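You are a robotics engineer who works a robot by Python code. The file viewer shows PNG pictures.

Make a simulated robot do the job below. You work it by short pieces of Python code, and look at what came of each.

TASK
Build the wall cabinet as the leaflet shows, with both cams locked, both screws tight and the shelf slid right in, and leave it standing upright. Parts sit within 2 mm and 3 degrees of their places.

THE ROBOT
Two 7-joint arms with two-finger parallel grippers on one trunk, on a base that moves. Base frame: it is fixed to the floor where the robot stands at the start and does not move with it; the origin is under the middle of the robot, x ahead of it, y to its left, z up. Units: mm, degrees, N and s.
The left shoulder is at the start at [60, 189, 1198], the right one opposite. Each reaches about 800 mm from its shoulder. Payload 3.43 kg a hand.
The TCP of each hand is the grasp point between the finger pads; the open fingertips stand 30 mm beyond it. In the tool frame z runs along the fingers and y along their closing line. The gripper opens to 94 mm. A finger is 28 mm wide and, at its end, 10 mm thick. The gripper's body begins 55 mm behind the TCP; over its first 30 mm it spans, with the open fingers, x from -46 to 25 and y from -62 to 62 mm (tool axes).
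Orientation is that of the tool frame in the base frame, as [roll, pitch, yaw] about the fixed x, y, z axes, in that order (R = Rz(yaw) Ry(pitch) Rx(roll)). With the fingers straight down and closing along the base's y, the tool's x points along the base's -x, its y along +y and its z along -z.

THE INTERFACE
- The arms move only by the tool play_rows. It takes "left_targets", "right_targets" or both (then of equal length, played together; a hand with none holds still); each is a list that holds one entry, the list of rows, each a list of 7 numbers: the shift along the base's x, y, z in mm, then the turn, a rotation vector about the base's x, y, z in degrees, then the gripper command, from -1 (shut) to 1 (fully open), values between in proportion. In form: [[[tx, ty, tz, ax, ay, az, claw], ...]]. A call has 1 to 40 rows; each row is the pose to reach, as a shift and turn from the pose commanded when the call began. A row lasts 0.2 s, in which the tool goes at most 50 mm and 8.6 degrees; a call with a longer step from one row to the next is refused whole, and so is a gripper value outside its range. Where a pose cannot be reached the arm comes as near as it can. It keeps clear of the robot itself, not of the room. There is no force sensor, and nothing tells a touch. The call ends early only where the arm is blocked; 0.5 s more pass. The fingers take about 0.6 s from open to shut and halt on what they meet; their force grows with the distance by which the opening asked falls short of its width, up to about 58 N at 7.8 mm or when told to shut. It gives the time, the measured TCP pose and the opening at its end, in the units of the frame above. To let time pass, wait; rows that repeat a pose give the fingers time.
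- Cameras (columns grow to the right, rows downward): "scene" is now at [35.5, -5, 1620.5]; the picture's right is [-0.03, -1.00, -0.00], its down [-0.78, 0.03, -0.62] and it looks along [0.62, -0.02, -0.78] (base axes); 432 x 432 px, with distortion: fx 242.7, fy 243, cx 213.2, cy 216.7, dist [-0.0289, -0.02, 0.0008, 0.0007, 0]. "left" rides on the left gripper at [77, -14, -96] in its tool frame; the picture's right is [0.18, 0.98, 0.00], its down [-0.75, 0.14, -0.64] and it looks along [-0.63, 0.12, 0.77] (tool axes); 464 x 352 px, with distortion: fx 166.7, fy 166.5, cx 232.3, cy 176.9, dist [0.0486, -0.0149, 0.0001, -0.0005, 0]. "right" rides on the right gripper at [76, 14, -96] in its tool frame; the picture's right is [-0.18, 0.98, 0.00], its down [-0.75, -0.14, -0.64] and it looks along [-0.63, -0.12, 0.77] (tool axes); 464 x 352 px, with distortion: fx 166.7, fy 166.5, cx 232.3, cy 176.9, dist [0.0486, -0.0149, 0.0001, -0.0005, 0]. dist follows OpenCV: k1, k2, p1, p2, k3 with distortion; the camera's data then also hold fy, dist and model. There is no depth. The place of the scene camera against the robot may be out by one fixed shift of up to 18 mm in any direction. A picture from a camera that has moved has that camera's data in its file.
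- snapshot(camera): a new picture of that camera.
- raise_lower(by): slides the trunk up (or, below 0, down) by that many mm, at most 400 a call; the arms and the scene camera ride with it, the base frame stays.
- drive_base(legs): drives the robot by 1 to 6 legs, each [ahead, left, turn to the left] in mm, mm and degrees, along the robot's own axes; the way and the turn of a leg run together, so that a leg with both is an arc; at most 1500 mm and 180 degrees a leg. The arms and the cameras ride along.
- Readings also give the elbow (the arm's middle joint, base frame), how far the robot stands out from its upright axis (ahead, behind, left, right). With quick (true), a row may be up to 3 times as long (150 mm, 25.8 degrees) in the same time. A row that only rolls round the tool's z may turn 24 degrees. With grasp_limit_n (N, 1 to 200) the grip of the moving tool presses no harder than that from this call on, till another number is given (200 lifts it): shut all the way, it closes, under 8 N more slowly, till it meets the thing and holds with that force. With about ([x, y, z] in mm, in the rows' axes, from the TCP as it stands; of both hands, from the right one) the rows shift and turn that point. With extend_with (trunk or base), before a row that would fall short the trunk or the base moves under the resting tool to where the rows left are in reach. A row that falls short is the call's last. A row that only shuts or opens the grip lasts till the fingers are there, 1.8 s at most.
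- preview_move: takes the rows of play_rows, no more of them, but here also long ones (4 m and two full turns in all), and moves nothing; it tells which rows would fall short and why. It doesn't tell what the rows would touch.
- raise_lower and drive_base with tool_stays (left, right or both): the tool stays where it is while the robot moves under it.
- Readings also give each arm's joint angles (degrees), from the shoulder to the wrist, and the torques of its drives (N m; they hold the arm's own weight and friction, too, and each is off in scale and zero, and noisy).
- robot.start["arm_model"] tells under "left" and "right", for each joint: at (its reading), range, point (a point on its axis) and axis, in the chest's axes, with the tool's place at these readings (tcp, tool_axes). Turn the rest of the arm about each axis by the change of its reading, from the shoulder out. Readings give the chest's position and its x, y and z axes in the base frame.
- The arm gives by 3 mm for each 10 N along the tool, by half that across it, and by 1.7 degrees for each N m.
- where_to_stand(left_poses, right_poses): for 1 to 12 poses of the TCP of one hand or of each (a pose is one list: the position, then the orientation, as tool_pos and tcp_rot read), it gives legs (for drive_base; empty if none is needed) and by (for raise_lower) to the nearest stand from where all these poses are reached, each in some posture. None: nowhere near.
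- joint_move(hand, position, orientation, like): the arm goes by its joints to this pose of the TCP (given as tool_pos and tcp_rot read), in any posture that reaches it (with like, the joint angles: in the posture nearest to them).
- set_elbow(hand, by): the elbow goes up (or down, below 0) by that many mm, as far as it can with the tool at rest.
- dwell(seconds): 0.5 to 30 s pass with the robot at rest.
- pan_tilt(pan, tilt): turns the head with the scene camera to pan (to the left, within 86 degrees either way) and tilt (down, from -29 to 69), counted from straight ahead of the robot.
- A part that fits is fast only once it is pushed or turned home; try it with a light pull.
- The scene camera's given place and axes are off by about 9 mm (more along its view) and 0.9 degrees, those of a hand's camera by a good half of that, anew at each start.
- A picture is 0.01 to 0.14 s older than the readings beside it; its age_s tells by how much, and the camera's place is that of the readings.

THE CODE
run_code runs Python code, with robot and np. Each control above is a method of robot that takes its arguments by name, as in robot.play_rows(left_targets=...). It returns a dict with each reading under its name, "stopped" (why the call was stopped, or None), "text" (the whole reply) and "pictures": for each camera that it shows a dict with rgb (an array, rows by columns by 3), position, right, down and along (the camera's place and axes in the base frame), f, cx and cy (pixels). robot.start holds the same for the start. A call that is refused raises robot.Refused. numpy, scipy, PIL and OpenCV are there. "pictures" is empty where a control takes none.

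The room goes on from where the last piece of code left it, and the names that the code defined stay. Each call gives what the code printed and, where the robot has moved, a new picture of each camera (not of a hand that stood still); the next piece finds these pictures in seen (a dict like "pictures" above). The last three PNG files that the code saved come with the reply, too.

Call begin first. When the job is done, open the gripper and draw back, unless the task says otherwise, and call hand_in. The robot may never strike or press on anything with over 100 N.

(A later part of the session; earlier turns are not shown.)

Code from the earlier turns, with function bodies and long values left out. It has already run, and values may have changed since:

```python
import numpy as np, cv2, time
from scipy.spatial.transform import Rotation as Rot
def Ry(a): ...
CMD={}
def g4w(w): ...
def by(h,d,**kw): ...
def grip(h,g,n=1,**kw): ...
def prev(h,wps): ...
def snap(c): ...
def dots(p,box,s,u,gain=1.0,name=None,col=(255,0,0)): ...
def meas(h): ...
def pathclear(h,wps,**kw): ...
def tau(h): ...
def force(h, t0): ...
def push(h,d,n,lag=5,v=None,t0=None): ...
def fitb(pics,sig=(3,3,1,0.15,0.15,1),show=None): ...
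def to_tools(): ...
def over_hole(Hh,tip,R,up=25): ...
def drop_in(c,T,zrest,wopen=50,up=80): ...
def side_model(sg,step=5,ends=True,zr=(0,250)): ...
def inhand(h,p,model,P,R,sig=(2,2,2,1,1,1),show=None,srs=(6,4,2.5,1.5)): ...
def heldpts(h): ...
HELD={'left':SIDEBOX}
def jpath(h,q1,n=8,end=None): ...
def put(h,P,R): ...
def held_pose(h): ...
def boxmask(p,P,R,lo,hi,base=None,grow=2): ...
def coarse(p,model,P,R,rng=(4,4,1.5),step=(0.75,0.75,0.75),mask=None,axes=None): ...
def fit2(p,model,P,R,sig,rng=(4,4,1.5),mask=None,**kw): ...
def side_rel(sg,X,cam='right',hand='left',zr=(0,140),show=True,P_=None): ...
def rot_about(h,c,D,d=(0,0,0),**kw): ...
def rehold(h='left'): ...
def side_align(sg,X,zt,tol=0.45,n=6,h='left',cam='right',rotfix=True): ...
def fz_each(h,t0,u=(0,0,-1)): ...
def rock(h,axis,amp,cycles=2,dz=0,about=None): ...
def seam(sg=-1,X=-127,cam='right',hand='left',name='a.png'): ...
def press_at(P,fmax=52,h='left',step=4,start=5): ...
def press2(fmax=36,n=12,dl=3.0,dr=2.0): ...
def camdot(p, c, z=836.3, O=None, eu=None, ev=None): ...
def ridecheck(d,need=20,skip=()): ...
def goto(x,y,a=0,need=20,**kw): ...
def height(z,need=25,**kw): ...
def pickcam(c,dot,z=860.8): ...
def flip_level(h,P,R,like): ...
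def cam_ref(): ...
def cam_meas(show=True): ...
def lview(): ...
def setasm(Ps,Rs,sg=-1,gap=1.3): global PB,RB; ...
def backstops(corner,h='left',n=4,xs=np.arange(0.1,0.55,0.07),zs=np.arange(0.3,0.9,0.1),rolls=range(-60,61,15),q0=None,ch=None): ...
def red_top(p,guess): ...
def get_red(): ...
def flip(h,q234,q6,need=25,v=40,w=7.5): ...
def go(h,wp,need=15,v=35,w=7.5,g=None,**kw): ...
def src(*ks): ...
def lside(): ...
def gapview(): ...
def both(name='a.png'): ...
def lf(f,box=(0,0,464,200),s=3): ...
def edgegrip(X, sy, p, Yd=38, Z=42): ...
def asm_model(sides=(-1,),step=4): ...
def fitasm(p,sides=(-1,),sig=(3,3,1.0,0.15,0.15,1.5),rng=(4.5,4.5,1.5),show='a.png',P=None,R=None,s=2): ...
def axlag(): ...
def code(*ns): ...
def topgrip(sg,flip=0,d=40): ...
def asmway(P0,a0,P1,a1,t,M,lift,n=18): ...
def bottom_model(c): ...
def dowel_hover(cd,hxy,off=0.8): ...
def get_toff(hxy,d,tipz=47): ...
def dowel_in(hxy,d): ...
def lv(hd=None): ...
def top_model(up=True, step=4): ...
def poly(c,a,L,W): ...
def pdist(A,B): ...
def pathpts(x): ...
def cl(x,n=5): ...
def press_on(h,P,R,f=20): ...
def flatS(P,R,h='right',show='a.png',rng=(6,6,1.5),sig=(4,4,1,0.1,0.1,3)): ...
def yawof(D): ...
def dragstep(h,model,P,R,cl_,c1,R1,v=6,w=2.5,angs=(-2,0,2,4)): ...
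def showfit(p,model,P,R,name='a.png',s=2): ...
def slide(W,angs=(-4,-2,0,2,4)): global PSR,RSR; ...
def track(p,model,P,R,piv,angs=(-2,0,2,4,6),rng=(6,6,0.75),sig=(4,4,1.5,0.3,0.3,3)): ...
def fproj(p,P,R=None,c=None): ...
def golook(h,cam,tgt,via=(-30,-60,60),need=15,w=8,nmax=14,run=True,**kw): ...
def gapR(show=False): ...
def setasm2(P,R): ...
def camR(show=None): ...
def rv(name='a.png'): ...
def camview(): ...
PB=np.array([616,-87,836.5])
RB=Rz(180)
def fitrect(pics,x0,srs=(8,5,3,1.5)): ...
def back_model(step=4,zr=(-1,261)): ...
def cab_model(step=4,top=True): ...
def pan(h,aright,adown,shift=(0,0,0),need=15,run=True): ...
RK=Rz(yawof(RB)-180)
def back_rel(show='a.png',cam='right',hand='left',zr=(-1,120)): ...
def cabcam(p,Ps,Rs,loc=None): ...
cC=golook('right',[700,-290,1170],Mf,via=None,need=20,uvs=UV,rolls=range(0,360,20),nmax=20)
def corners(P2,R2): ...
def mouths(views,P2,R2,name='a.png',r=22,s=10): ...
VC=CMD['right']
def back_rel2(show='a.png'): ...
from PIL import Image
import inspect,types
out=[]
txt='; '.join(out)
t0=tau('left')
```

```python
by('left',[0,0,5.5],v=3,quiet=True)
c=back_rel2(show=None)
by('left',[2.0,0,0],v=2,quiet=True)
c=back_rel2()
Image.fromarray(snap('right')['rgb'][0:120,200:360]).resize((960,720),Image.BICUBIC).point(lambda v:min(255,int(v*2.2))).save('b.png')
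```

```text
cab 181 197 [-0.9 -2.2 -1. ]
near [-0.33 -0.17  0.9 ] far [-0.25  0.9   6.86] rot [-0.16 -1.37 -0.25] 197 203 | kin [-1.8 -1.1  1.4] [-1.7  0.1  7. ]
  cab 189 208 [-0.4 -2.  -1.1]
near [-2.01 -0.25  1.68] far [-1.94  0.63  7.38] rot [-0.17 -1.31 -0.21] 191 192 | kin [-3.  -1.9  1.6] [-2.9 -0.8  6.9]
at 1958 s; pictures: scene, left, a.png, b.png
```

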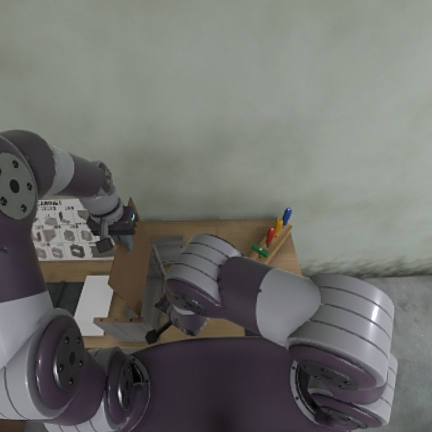

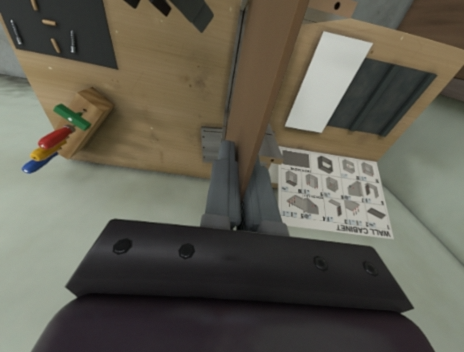

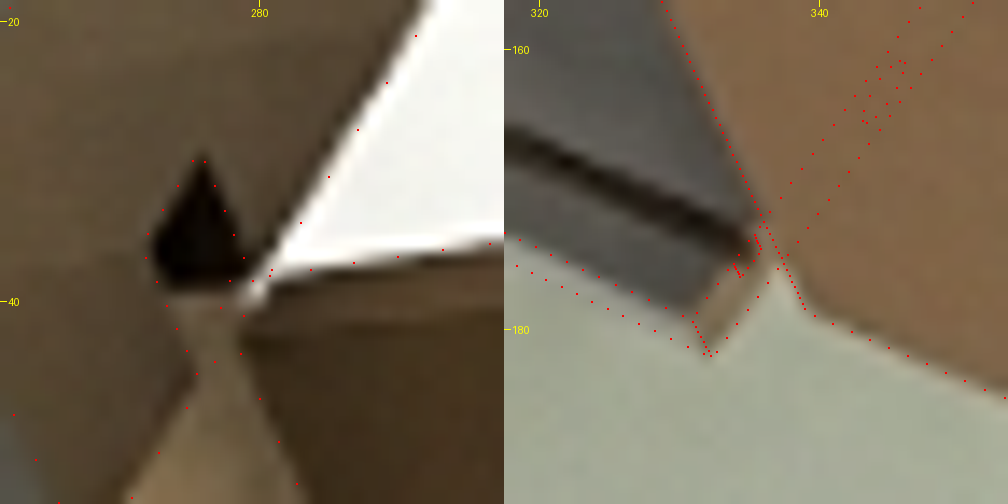

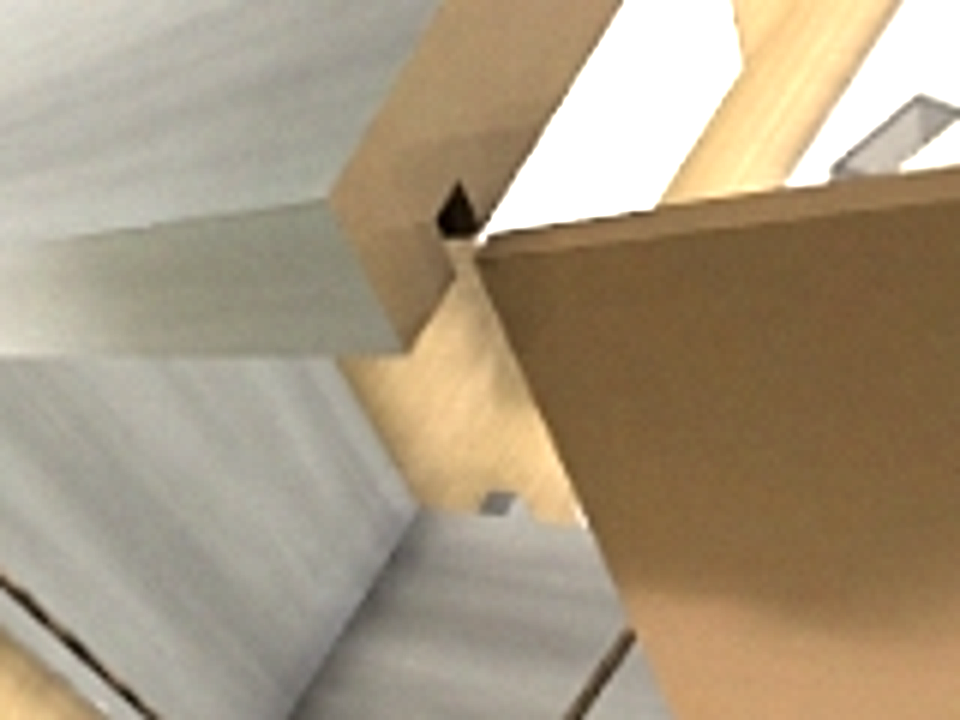

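```python
def nearzoom(name=None,gain=2.2):
    im=Image.fromarray(snap('right')['rgb'][10:70,245:305]).resize((480,480),Image.BICUBIC).point(lambda v:min(255,int(v*gain)))
    if name: im.save(name)
    return im
t0=tau('left'); ims=[]
for k in range(4):
    push('left',[0,0,-1.5],1,lag=3.0,t0=t0)
    c=back_rel2(show=None); ims.append(nearzoom())
W=Image.new('RGB',(960,960))
for i,im in enumerate(ims): W.paste(im,(480*(i%2),480*(i//2)))
W.save('b.png')
```

```text
cmd 1.5 went 0.7 lag 0.3 pos [ 612.  -155.  1319.9] F [2. 1. 1.] w 6.6
  cab 170 189 [-0.3 -2.  -1.2]
near [-1.99  0.76 -0.19] far [-1.92  1.48  5.64] rot [-0.18 -1.34 -0.17] 202 205 | kin [-3.6 -1.   0.7] [-3.5  0.1  6.4]
cmd 1.5 went 2.1 lag -0.3 pos [ 611.7 -154.8 1317.9] F [ 3.  1. -1.] w 6.6
  cab 182 201 [-0.1 -1.9 -1.6]
near [-1.64 -0.04 -1.39] far [-1.58  0.96  3.79] rot [-0.12 -1.19 -0.23] 197 198 | kin [-2.3 -1.1 -0.8] [-2.3  0.1  3.8]
cmd 1.5 went 0.1 lag 1.1 pos [ 611.7 -154.7 1317.8] F [-0.  2. -3.] w 6.6
  cab 180 199 [-0.2 -1.9 -1.4]
near [-1.67 -0.11 -1.44] far [-1.62  0.93  3.45] rot [-0.13 -1.13 -0.24] 196 201 | kin [-2.1 -1.2 -0.8] [-2.   0.1  3.5]
cmd 1.5 went 1.6 lag 1.0 pos [ 612.7 -154.5 1316.2] F [ 0. -2. -5.] w 6.6
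  cab 170 181 [-0.4 -2.1 -1.2]
near [ 0.48  0.47 -0.88] far [0.49 1.19 1.45] rot [-0.24 -0.53 -0.17] 188 190 | kin [-1.2 -1.2 -1.4] [-1.2 -0.1  0.9]
at 1961 s; pictures: scene, left, b.png
```

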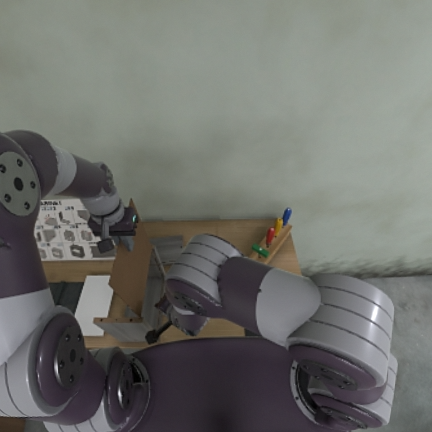

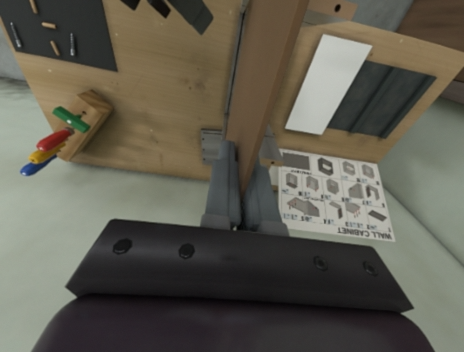

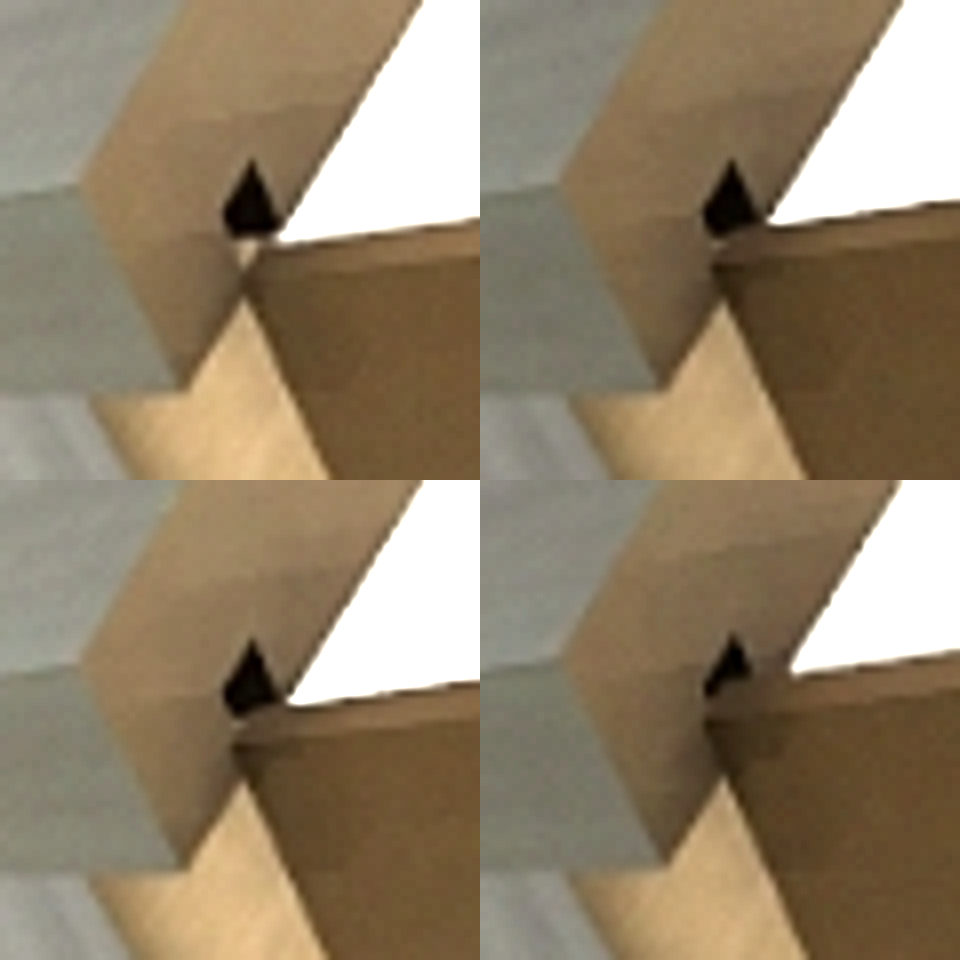

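```python
ims=[]
for d in([1.0,0,1.5],[0,0.7,0],[0,0.7,0],[0,0.7,0]):
    by('left',d,v=2,quiet=True); print(np.round(force('left',t0)))
    c=back_rel2(show=None); ims.append(nearzoom())
    if c[0][2]<-2.0: break
def four(ims,name='b.png'):
    W=Image.new('RGB',(960,480*((len(ims)+1)//2)))
    for i,im in enumerate(ims): W.paste(im,(480*(i%2),480*(i//2)))
    W.save(name)
four(ims)
```

```text
[-2.  1. -2.]
  cab 173 189 [-0.5 -2.  -1.3]
near [ 0.01 -0.01 -1.48] far [0.03 1.1  0.92] rot [-0.18 -0.55 -0.26] 199 205 | kin [-1.7 -1.5 -1.6] [-1.7 -0.3  0.8]
[ 3.  1. -2.]
  cab 176 196 [-0.8 -2.1 -1.2]
near [ 0.24  0.09 -1.25] far [0.26 0.98 1.46] rot [-0.22 -0.62 -0.21] 191 194 | kin [-1.7 -1.6 -1.5] [-1.6 -0.7  1.1]
[-1.  0. -1.]
  cab 174 196 [-0.5 -2.  -1.4]
near [ 0.41  0.73 -0.47] far [0.43 0.7  2.51] rot [-0.49 -0.69  0.  ] 201 206 | kin [-1.4 -1.7 -1.1] [-1.4 -1.1  2. ]
[-2. -0.  1.]
  cab 182 211 [-0.5 -2.  -1.1]
near [-4.02 -2.05 -3.16] far [-3.96 -1.28  2.63] rot [-0.22 -1.33 -0.18] 197 203 | kin [-5.6 -3.7 -2.5] [-5.6 -2.6  3.2]
at 1962 s; pictures: scene, left, b.png
```

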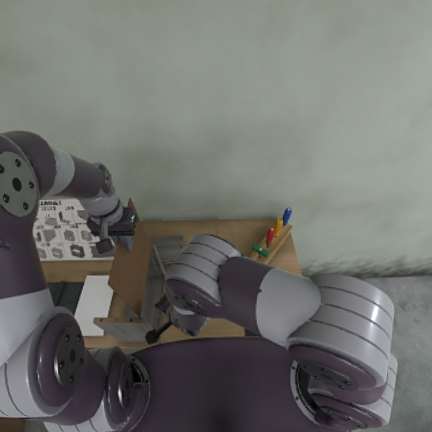

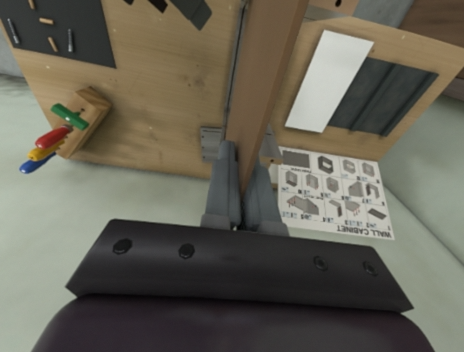

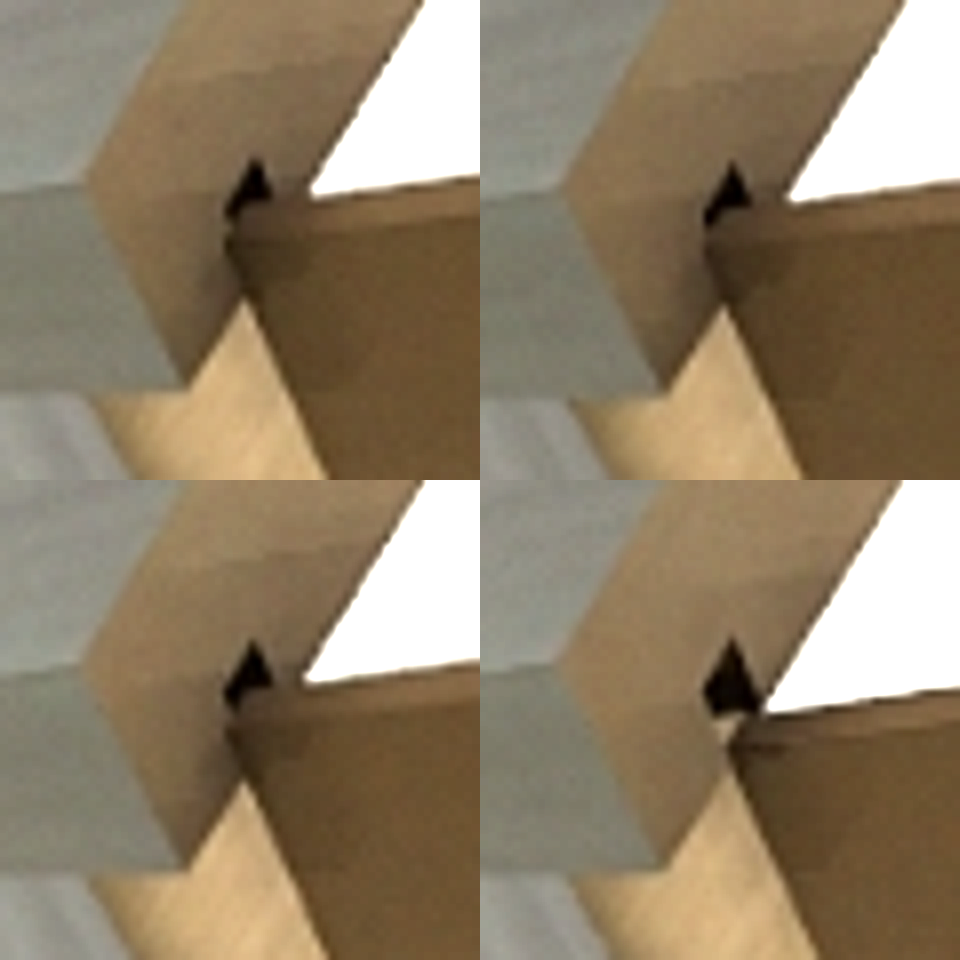

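```python
ims=[]
for d in([-1.5,0,-1.0],[-1.5,0,-0.5]):
    by('left',d,v=2,quiet=True); print(np.round(force('left',t0)))
    c=back_rel2(show='a.png'); ims.append(nearzoom())
four(ims)
print(VC if 'VC' in globals() else None, cC if 'cC' in globals() else None)
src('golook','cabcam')
```

```text
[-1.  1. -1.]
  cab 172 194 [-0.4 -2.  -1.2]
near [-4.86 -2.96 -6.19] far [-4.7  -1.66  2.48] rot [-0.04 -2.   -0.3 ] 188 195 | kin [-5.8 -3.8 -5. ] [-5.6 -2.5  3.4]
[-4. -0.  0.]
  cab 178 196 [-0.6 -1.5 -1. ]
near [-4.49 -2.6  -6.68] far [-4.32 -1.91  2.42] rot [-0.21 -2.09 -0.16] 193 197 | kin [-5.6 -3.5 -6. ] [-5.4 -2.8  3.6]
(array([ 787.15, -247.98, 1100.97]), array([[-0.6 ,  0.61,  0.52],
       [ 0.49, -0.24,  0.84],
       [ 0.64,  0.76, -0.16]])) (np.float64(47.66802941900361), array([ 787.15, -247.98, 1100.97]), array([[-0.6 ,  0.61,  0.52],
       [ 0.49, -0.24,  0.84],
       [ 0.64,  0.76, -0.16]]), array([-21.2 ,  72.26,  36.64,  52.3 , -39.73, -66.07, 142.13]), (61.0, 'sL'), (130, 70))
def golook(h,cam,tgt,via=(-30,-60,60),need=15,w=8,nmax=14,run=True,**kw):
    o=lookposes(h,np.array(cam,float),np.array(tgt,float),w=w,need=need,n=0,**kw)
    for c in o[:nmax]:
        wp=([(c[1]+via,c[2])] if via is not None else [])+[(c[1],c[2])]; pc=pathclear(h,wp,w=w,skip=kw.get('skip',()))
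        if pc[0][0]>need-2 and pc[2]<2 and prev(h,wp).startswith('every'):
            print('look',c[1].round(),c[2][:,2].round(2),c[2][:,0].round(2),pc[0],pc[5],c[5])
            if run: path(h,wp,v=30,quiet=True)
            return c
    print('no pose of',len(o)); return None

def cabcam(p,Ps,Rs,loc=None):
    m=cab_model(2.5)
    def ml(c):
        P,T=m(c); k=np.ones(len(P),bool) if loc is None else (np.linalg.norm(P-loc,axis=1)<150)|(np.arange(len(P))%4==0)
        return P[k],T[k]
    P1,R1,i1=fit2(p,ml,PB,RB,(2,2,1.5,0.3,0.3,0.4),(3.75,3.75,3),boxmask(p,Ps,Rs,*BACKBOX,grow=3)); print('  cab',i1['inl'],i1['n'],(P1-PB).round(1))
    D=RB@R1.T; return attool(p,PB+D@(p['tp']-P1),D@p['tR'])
at 1963 s; pictures: scene, left, a.png, b.png
```

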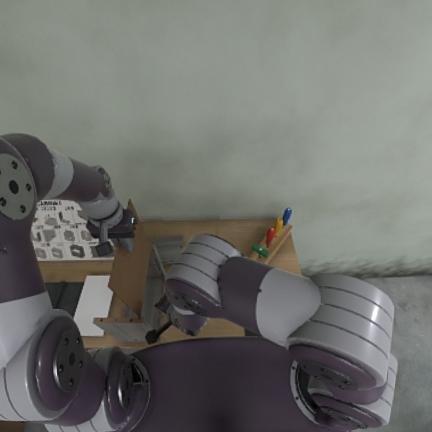

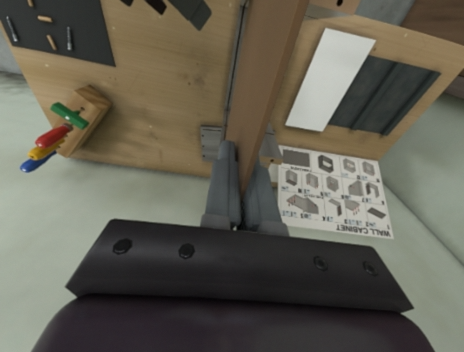

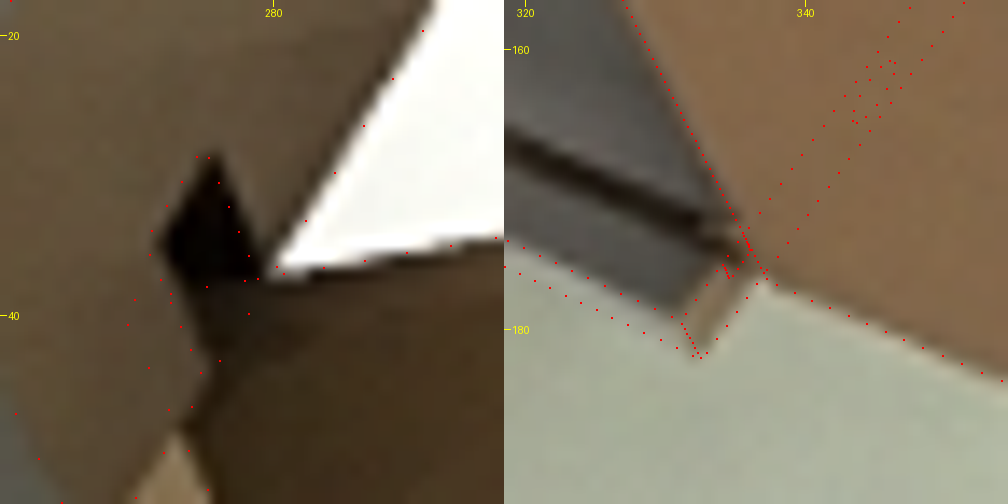

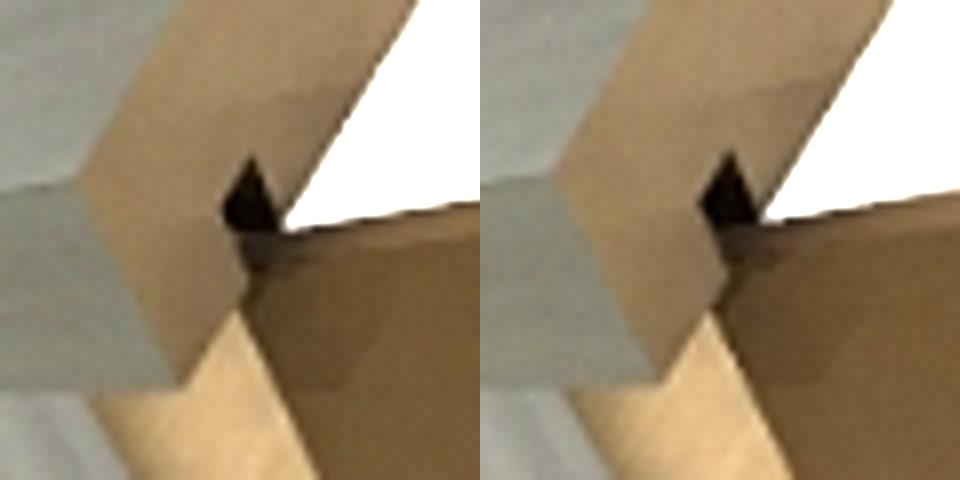

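```python
VAp=(CMD['right'][0].copy(),CMD['right'][1].copy())
wp=[(VAp[0]+[0,-60,20],VAp[1]),(VC[0]+[-30,-60,30],VC[1]),(VC[0],VC[1])]
print(pathclear('right',wp,w=8)); print(prev('right',wp))
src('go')
```

```text
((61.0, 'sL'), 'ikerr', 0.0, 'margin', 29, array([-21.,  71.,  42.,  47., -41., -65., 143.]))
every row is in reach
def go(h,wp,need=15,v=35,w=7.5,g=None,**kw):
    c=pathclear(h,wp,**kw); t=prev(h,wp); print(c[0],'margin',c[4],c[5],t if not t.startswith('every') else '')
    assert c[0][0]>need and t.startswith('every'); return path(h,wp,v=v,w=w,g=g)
at 1963 s; pictures: scene
```

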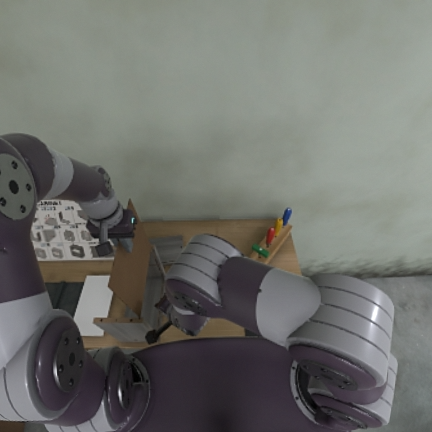

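```python
go('right',wp,w=7.5)
p=snap('right'); v=fproj(p,(PB+RB@[-122,65,250])[None])[0]; print(v)
FZ=(int(v[0])-30,int(v[1])-30)
def farzoom(gain=2.0): return Image.fromarray(snap('right')['rgb'][FZ[1]:FZ[1]+60,FZ[0]:FZ[0]+60]).resize((480,480),Image.BICUBIC).point(lambda v:min(255,int(v*gain)))
farzoom().resize((900,900)).save('b.png')
```

```text
(61.0, 'sL') margin 29 [-21.  71.  42.  47. -41. -65. 143.] 
t=1966.6 right: pos [ 785.7 -247.1 1101.7] err [-1.5  0.9  0.7] rerr [-0.  -0.1 -0.3] w 8.5 q [-21.  71.  41.  48. -40. -65. 142.] 
[131.38  71.91]
at 1967 s; pictures: scene, right, b.png
```

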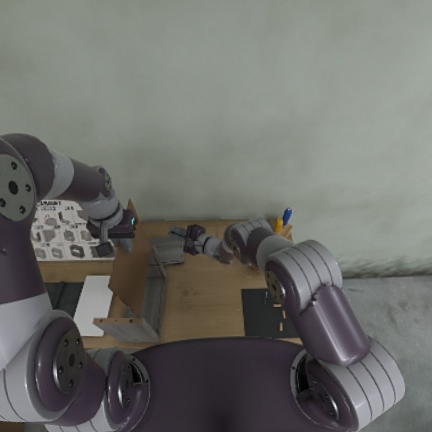

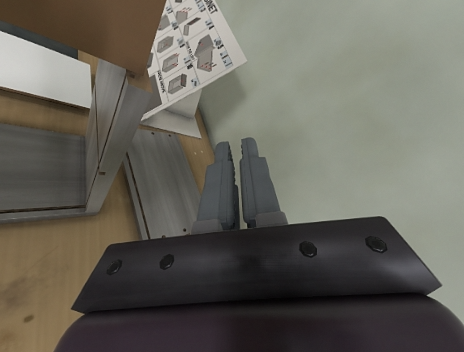

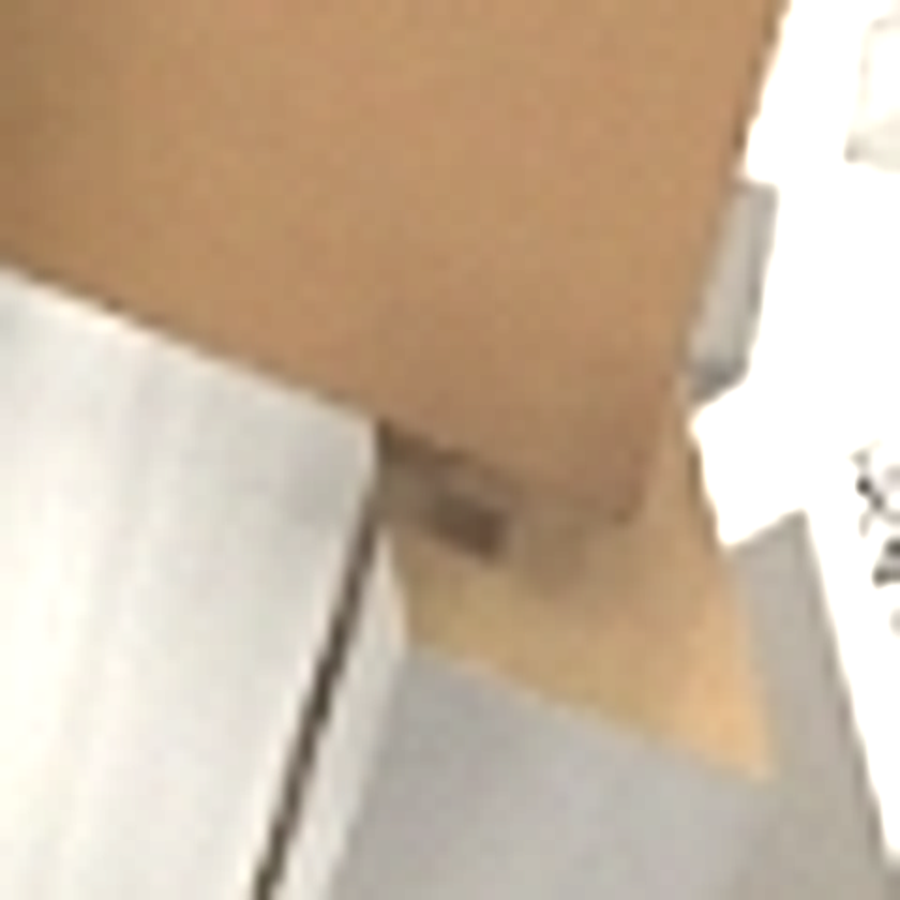

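```python
def back_rel3(show='a.png'):
    Ps,Rs=held_pose('left'); p=cabcam(snap('right'),Ps,Rs,[-122,65,250])
    P2,R2,i2=fit2(p,back_model(2,(-1,130)),Ps,Rs,(0.9,0.9,0.5,0.15,0.15,0.15),(2.25,2.25,1.5)); c=corners(P2,R2); k=corners(Ps,Rs)
    print('near',c[0].round(2),'far',c[1].round(2),'rot',c[2].round(2),i2['inl'],i2['n'],'| kin',k[0].round(1),k[1].round(1))
    if show: mouths([p],P2,R2,show,r=18,s=24)
    return c
c=back_rel3()
print(CMD['left'][0]-meas('left')[0], np.degrees(Rot.from_matrix(CMD['left'][1]@meas('left')[1].T).as_rotvec()), force('left',t0))
```

```text
cab 133 157 [-0.3 -1.8 -1.1]
near [-4.7  -3.97 -6.58] far [-4.54 -3.25  2.37] rot [ 0.11 -2.06 -0.16] 47 48 | kin [-4.8 -3.3 -5.7] [-4.7 -2.6  3.1]
[1.27 1.01 0.08] [0.04 0.95 0.03] [-4.63 -1.13 -1.18]
at 1967 s; pictures: a.png
```

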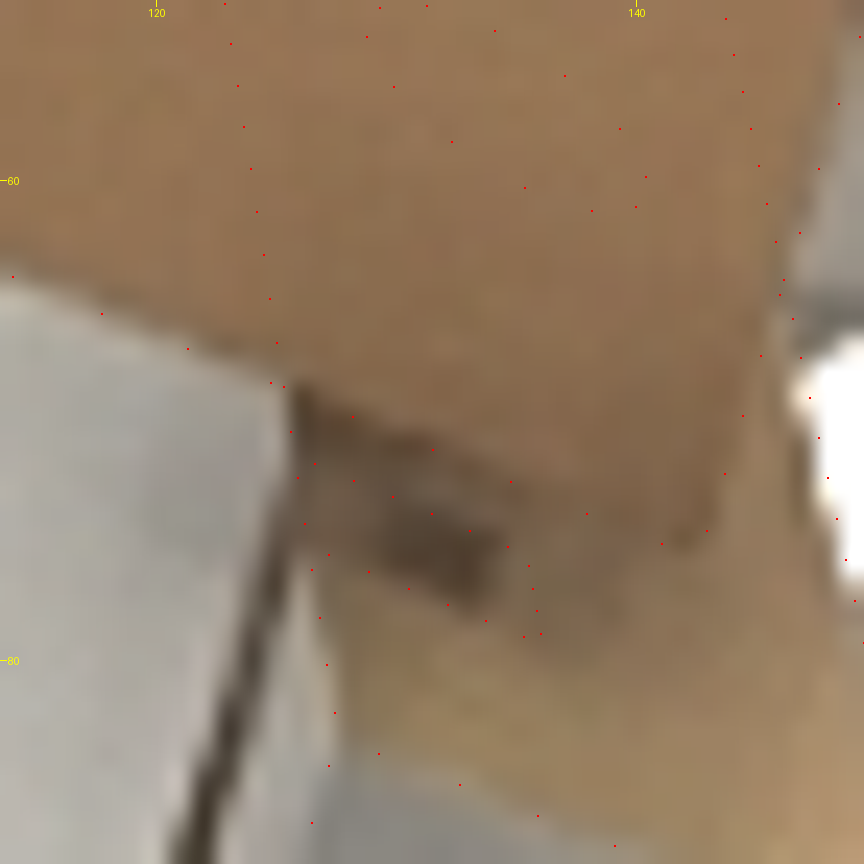

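```python
by('left',[0,-1.2,0],v=2,quiet=True)
def lagL(): print('lag',(CMD['left'][0]-meas('left')[0]).round(1), np.degrees(Rot.from_matrix(CMD['left'][1]@meas('left')[1].T).as_rotvec()).round(2), force('left',t0).round())
c=back_rel3(); lagL()
```

```text
cab 133 149 [-1.1 -1.7 -1.8]
near [-4.48 -2.66 -5.91] far [-4.32 -1.66  2.68] rot [ 0.17 -1.98 -0.23] 41 45 | kin [-6.7 -4.2 -5.9] [-6.6 -3.1  2.6]
lag [-0.9 -0.6  0.4] [-0.01  0.87  0.11] [-1.  1. -1.]
at 1967 s; pictures: scene, a.png
```

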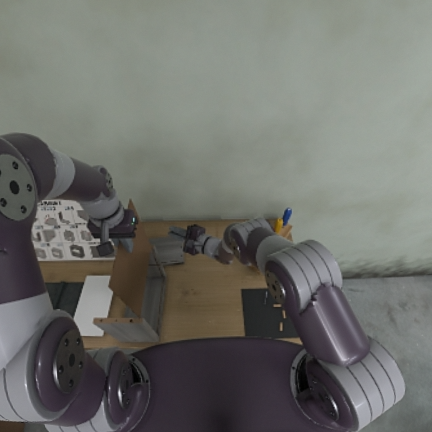

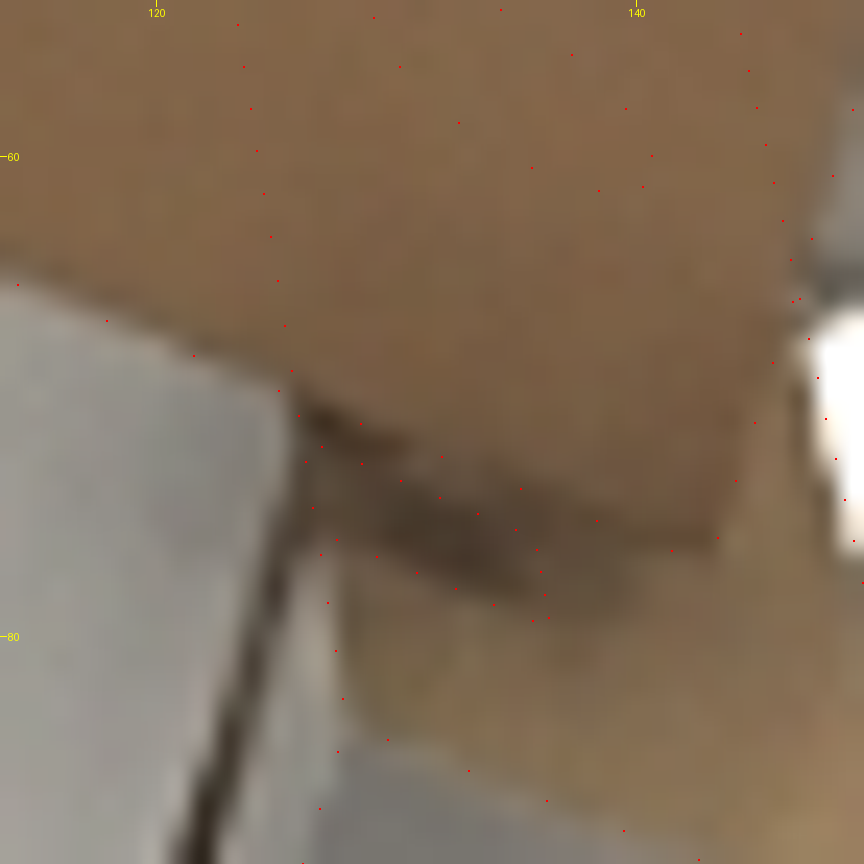

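```python
by('left',[0,0,1.2],v=2,quiet=True); c=back_rel3(None); lagL(); ims=[farzoom(1.5)]
for k in range(2):
    by('left',[-1.5,0,0],v=2,quiet=True); c=back_rel3(None); lagL(); ims.append(farzoom(1.5))
four(ims)
```

```text
cab 144 164 [-0.3 -1.9 -0.8]
near [-0.21 -3.42 -3.2 ] far [-0.18 -2.78  0.77] rot [ 0.11 -0.91 -0.14] 45 46 | kin [-0.2 -2.8 -2.3] [-0.2 -2.1  1.5]
lag [1.3 0.3 0.3] [ 0.04 -0.18  0.03] [ 4. -1.  0.]
  cab 116 142 [-0.4 -2.2  0.1]
near [ 0.52 -2.16 -3.15] far [ 0.57 -1.43  2.08] rot [ 0.11 -1.2  -0.17] 38 42 | kin [ 0.4 -2.8 -2.3] [ 0.5 -2.   2.7]
lag [ 1.5  0.3 -0.2] [0.04 0.07 0.05] [-0. -0. -0.]
  cab 135 170 [-0.2 -1.7 -1.4]
near [ 0.71 -2.57 -4.02] far [ 0.77 -2.06  1.47] rot [ 0.05 -1.26 -0.12] 44 45 | kin [-0.1 -1.8 -3.2] [-0.1 -1.3  2.2]
lag [-0.2  1.   0.5] [ 0.1   0.16 -0.01] [-2.  1.  0.]
at 1969 s; pictures: scene, b.png
```

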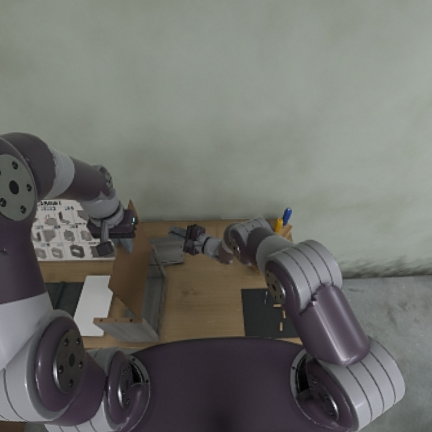

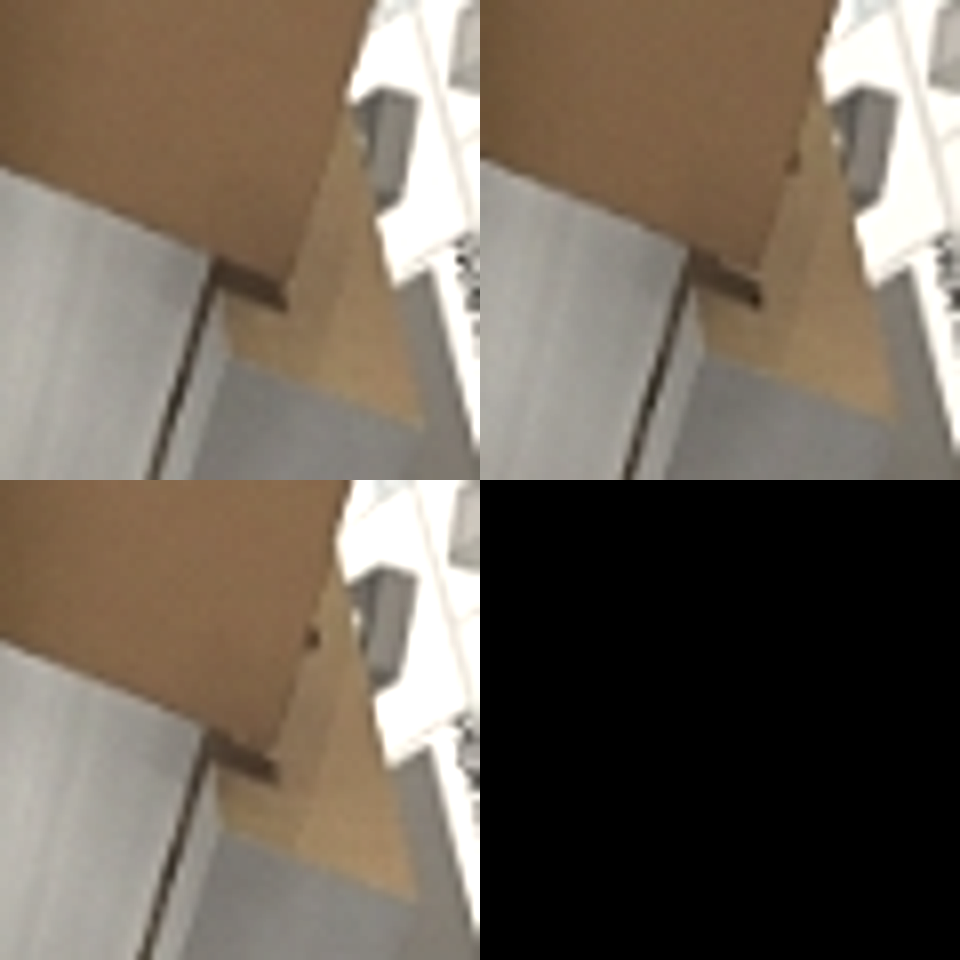

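```python
ims=[]
for k in range(4):
    by('left',[0,0,-1.5],v=2,quiet=True); c=back_rel3(None); lagL(); ims.append(farzoom(1.5))
    if CMD['left'][0][2]-meas('left')[0][2]<-2.0: break
four(ims)
```

```text
cab 123 149 [-0.2 -2.  -0.7]
near [ 0.58 -1.89 -5.46] far [ 0.66 -1.49  0.81] rot [ 0.05 -1.44 -0.09] 43 44 | kin [-0.1 -2.2 -4.5] [-0.1 -1.8  1.6]
lag [ 0.5  0.6 -0.1] [ 0.1   0.33 -0.04] [ 3.  1. -1.]
  cab 143 165 [-1.8 -6.5  4.9]
near [-0.04 -0.01 -7.92] far [ 0.03  0.52 -1.74] rot [ 0.01 -1.42 -0.12] 34 35 | kin [-0.9 -2.4 -7.1] [-0.8 -2.  -0.9]
lag [-0.2  0.2  0.9] [ 0.15  0.36 -0.03] [-1.  1. -0.]
  cab 142 157 [-2.1 -6.3  4.3]
near [-0.28 -0.42 -8.14] far [-0.22 -0.14 -2.43] rot [ 0.05 -1.32 -0.07] 33 40 | kin [-0.4 -2.3 -7.3] [-0.3 -2.1 -1.4]
lag [-0.   0.3 -0.2] [ 0.11  0.27 -0.08] [-3.  0. -1.]
  cab 105 138 [-0.7 -1.7 -1.4]
near [ 1.18  0.38 -8.18] far [ 1.25  0.64 -2.27] rot [ 0.03 -1.36 -0.06] 45 46 | kin [-0.3 -1.8 -8.9] [-0.3 -1.6 -3.1]
lag [ 0.   0.7 -0.1] [ 0.13  0.27 -0.07] [-2.  0. -1.]
at 1971 s; pictures: scene, left, b.png
```

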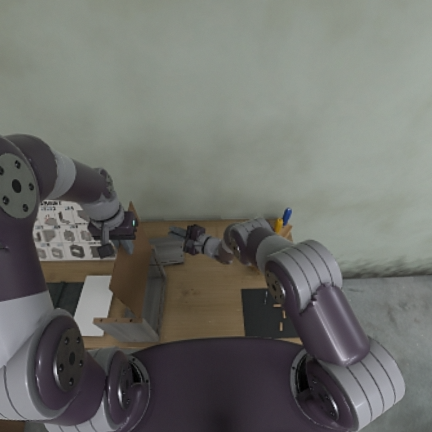

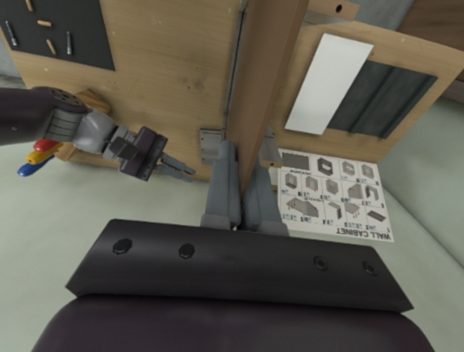

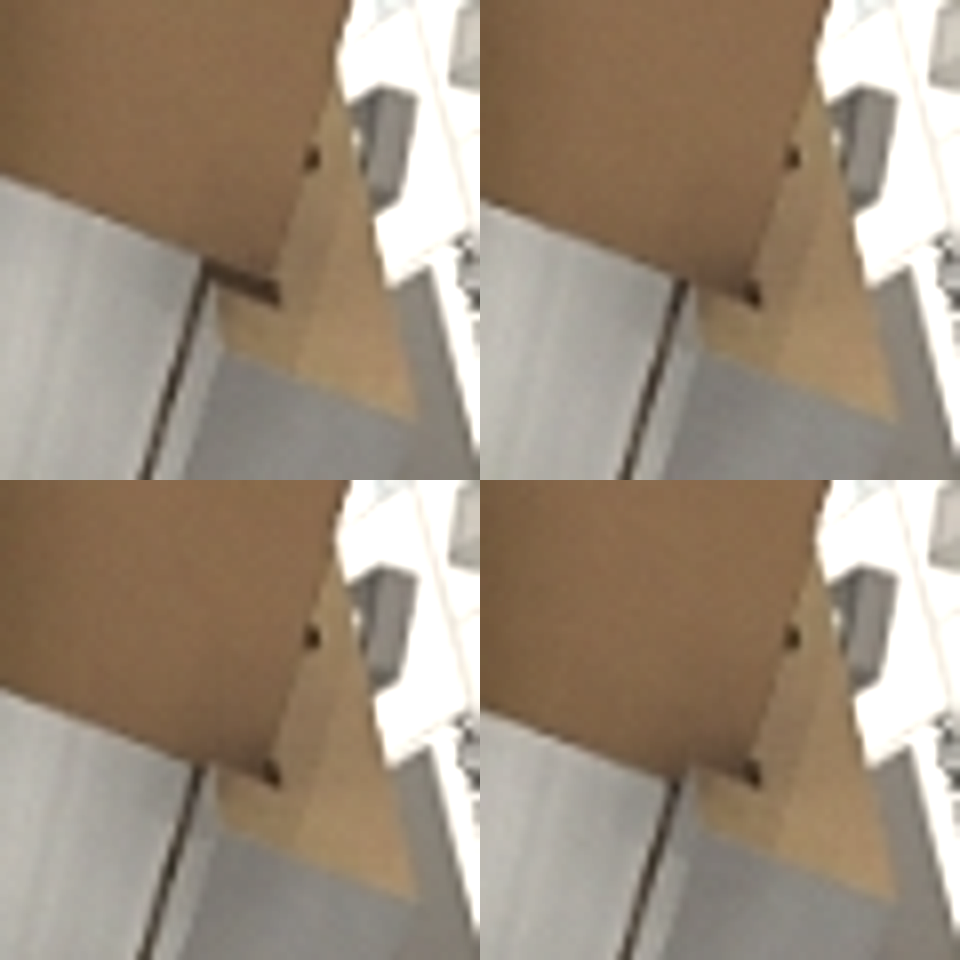

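```python
Ps,Rs=held_pose('left'); cn=Ps+Rs@[-124.5,0,0]; print(cn)
rot_about('left',cn,Ry(1.2),d=(0,0,-4),v=3,w=0.5,quiet=True); lagL(); print(corners(*held_pose('left')))
for k in range(5):
    by('left',[0,0,-8],v=4,quiet=True); lagL()
    if CMD['left'][0][2]-meas('left')[0][2]<-2.5: break
print(corners(*held_pose('left')))
```

```text
[ 486.9  -152.2  1077.57]
lag [ 1.9  0.3 -0.2] [ 0.23  0.52 -0.02] [-1.  1. -1.]
(array([  0.56,  -1.92, -13.38]), array([  0.57,  -1.44, -11.64]), array([-0.08, -0.4 , -0.11]))
lag [ 1.2 -0.5  1.1] [0.4  0.3  0.06] [-2.  2.  0.]
lag [ 1.1 -1.7  0.9] [0.26 0.32 0.03] [-2.  1. -1.]
lag [ 1.3 -0.7  1.2] [ 0.23  0.25 -0.01] [-3. -0.  1.]
lag [ 1.  -0.8  1.4] [ 0.26  0.26 -0.05] [-6.  0.  3.]
lag [0.8 0.1 1.2] [0.21 0.21 0.  ] [-6. -0.  1.]
(array([  0.64,  -2.24, -54.11]), array([  0.64,  -1.66, -53.7 ]), array([-0.07, -0.09, -0.13]))
at 1977 s; pictures: scene, left
```

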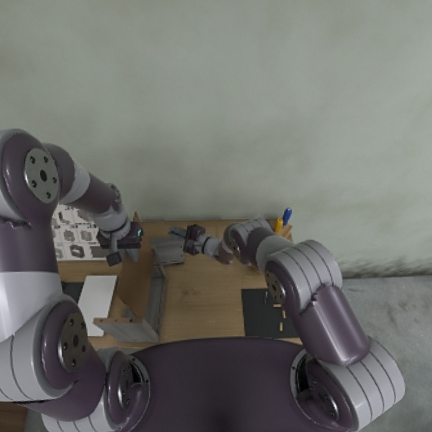

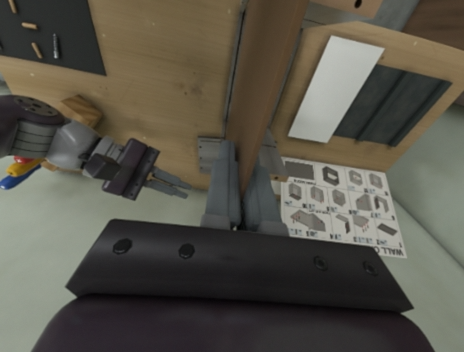

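```python
HELD.pop('left',None)
P,R=CMD['left']; wp=[(P+[0,0,-203],R)]
print(pathclear('left',wp,w=7),prev('left',wp))
for k in range(12):
    z=corners(*held_pose('left'))[0][2]
    if z<-243: break
    by('left',[0,0,max(-18,-245-z)],v=7,quiet=True); lagL()
    if CMD['left'][0][2]-meas('left')[0][2]<-2.5: break
print(corners(*held_pose('left')))
```

```text
((44.3, 'hand'), 'ikerr', 0.0, 'margin', 25, array([ 7., 40., 40., 95., -2.,  6., -6.])) every row is in reach
lag [ 0.4 -1.4  0.8] [0.35 0.18 0.11] [-5.  1.  3.]
lag [ 1.2 -0.7  0.9] [0.29 0.4  0.08] [-10.  -1.   4.]
lag [ 1.1 -0.1  0.9] [0.32 0.43 0.15] [-10.   1.   5.]
lag [ 0.6 -0.7  0.6] [0.23 0.25 0.08] [-12.  -1.   8.]
lag [0.2 0.1 0.6] [0.26 0.25 0.13] [-10.  -3.   6.]
lag [ 0.6 -0.3  0.8] [0.16 0.25 0.12] [-15.  -1.  12.]
lag [ 1.6 -0.1  1.7] [0.23 0.19 0.19] [-13.   0.  12.]
lag [ 1.4 -0.2  1.8] [0.22 0.15 0.16] [-13.   2.  12.]
lag [ 1.8 -0.5  1.4] [0.14 0.11 0.17] [-17.  -1.  17.]
lag [0.5 0.3 0.1] [ 0.13 -0.07  0.16] [-14.  -3.  17.]
lag [ 0.2 -0.6  1. ] [ 0.18 -0.16  0.19] [-14.   0.  17.]
(array([   1.63,   -3.5 , -245.71]), array([   1.64,   -2.08, -246.94]), array([-0.04,  0.28, -0.33]))
at 1988 s; pictures: scene, left
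```

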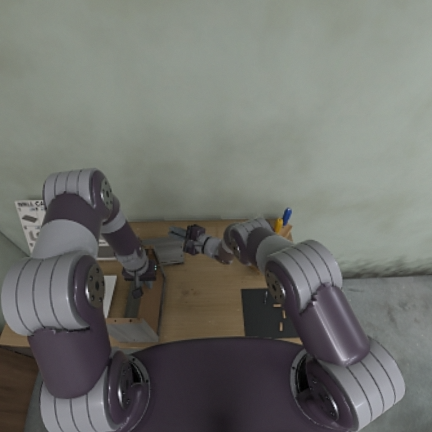

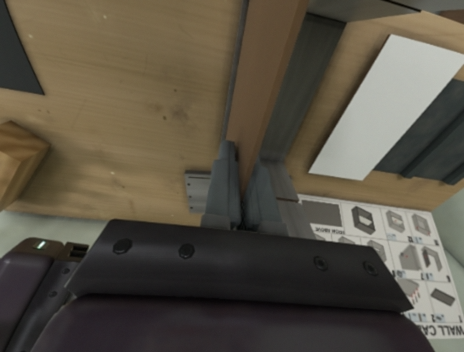

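```python
t0=tau('left')
push('left',[0,0,-2],9,lag=2.5,t0=t0)
print(corners(*held_pose('left')))
Image.fromarray(snap('right')['rgb']).resize((928,704)).save('b.png')
```

```text
cmd 2.0 went 1.9 lag -0.9 pos [ 612.  -153.3 1068.2] F [ 0. -2.  1.] w 6.6
cmd 4.0 went 1.8 lag 1.1 pos [ 611.7 -154.  1068.2] F [ 2. -3. -1.] w 6.6
cmd 6.0 went 5.2 lag -0.2 pos [ 612.3 -153.2 1064.8] F [ 2. -3. -1.] w 6.6
cmd 8.0 went 6.2 lag 0.8 pos [ 612.6 -153.  1063.8] F [-1. -3.  3.] w 6.6
cmd 10.0 went 8.1 lag 0.8 pos [ 613.  -153.  1061.9] F [-2. -1. -6.] w 6.6
cmd 12.0 went 8.2 lag 2.8 pos [ 613.3 -153.1 1061.9] F [ -2.  -2. -10.] w 6.6
(array([   0.24,   -3.88, -254.56]), array([   0.24,   -2.98, -254.48]), array([ 0.13, -0.02, -0.21]))
at 1992 s; pictures: scene, left, b.png
```

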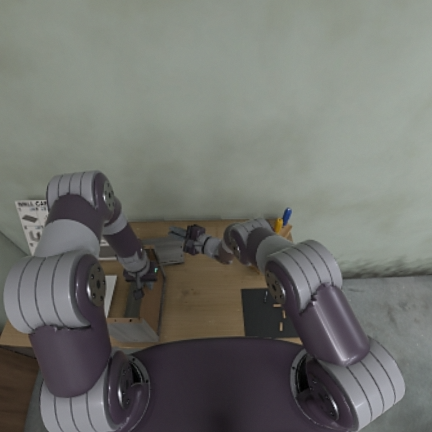

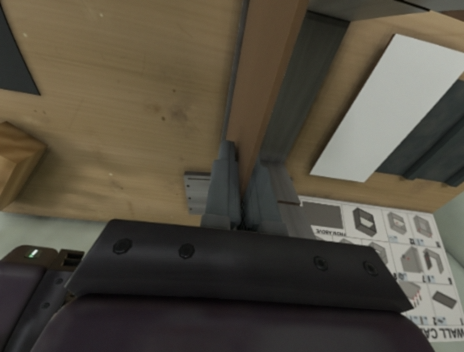

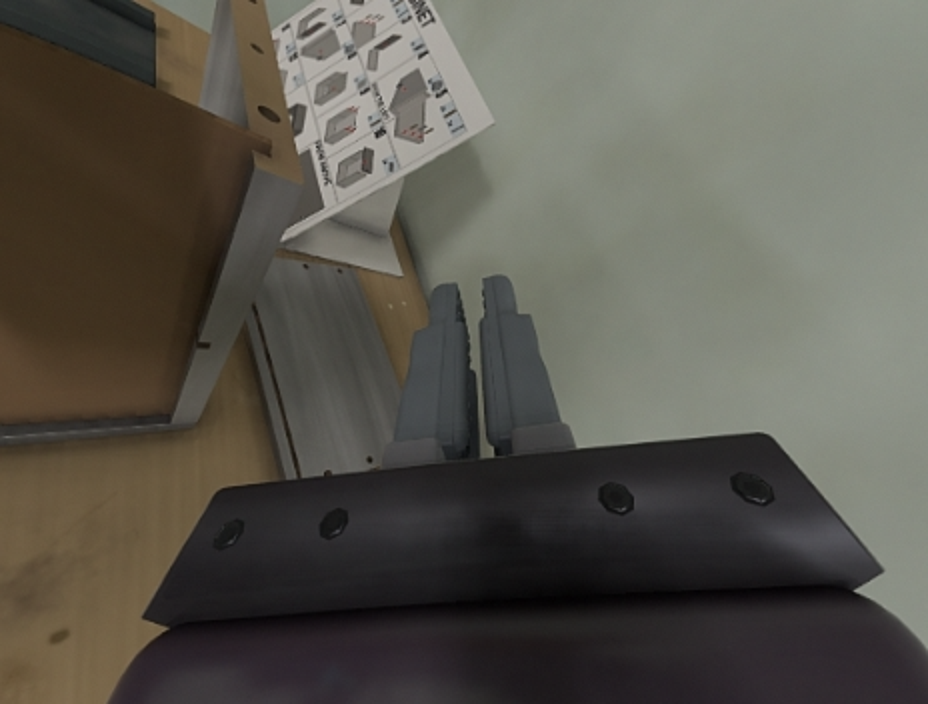

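```python
push('left',[0,0,-2],4,lag=6.5,t0=t0)
by('left',[0,0,6],v=3,quiet=True)
grip('left',g4w(30),n=3)
by('left',[0,0,75],v=20)
p=snap('right'); pc=cabcam(p,*( (PB+RB@[0,65,-6]),RK),[-122,65,250])
for z in(-6,0):
    pass
Pn=PB+RB@[0,65,-6]
M=back_model(2)(RK.T@(pc['position']-Pn))[0]@RK.T+Pn; M=np.r_[M,cab_model(2)(RB.T@(pc['position']-PB))[0]@RB.T+PB]
dots(pc,(95,40,165,110),14,fproj(pc,M),1.5,name='a.png')
```

```text
cmd 2.0 went -0.9 lag 5.6 pos [ 612.7 -153.8 1062.7] F [  2.  -3. -17.] w 6.6
cmd 4.0 went -0.9 lag 7.6 pos [ 612.7 -153.8 1062.7] F [  1.  -4. -23.] w 6.6
t=1994.3 left: pos [ 611.1 -153.5 1060.1] err [-2.3  0.1 -1. ] rerr [-0.  -0.1 -0.1] w 29.6 q [ 7. 40. 40. 95. -0.  6. -8.] 
t=1995.7 left: pos [ 611.8 -152.3 1135.1] err [-1.6  1.4 -1. ] rerr [ 0.1 -0.1 -0.1] w 29.6 q [  7.  27.  37. 103.  -0.  14.  -8.] 
  cab 157 164 [-1.3  0.8 -2.3]
at 1996 s; pictures: scene, left, a.png
```

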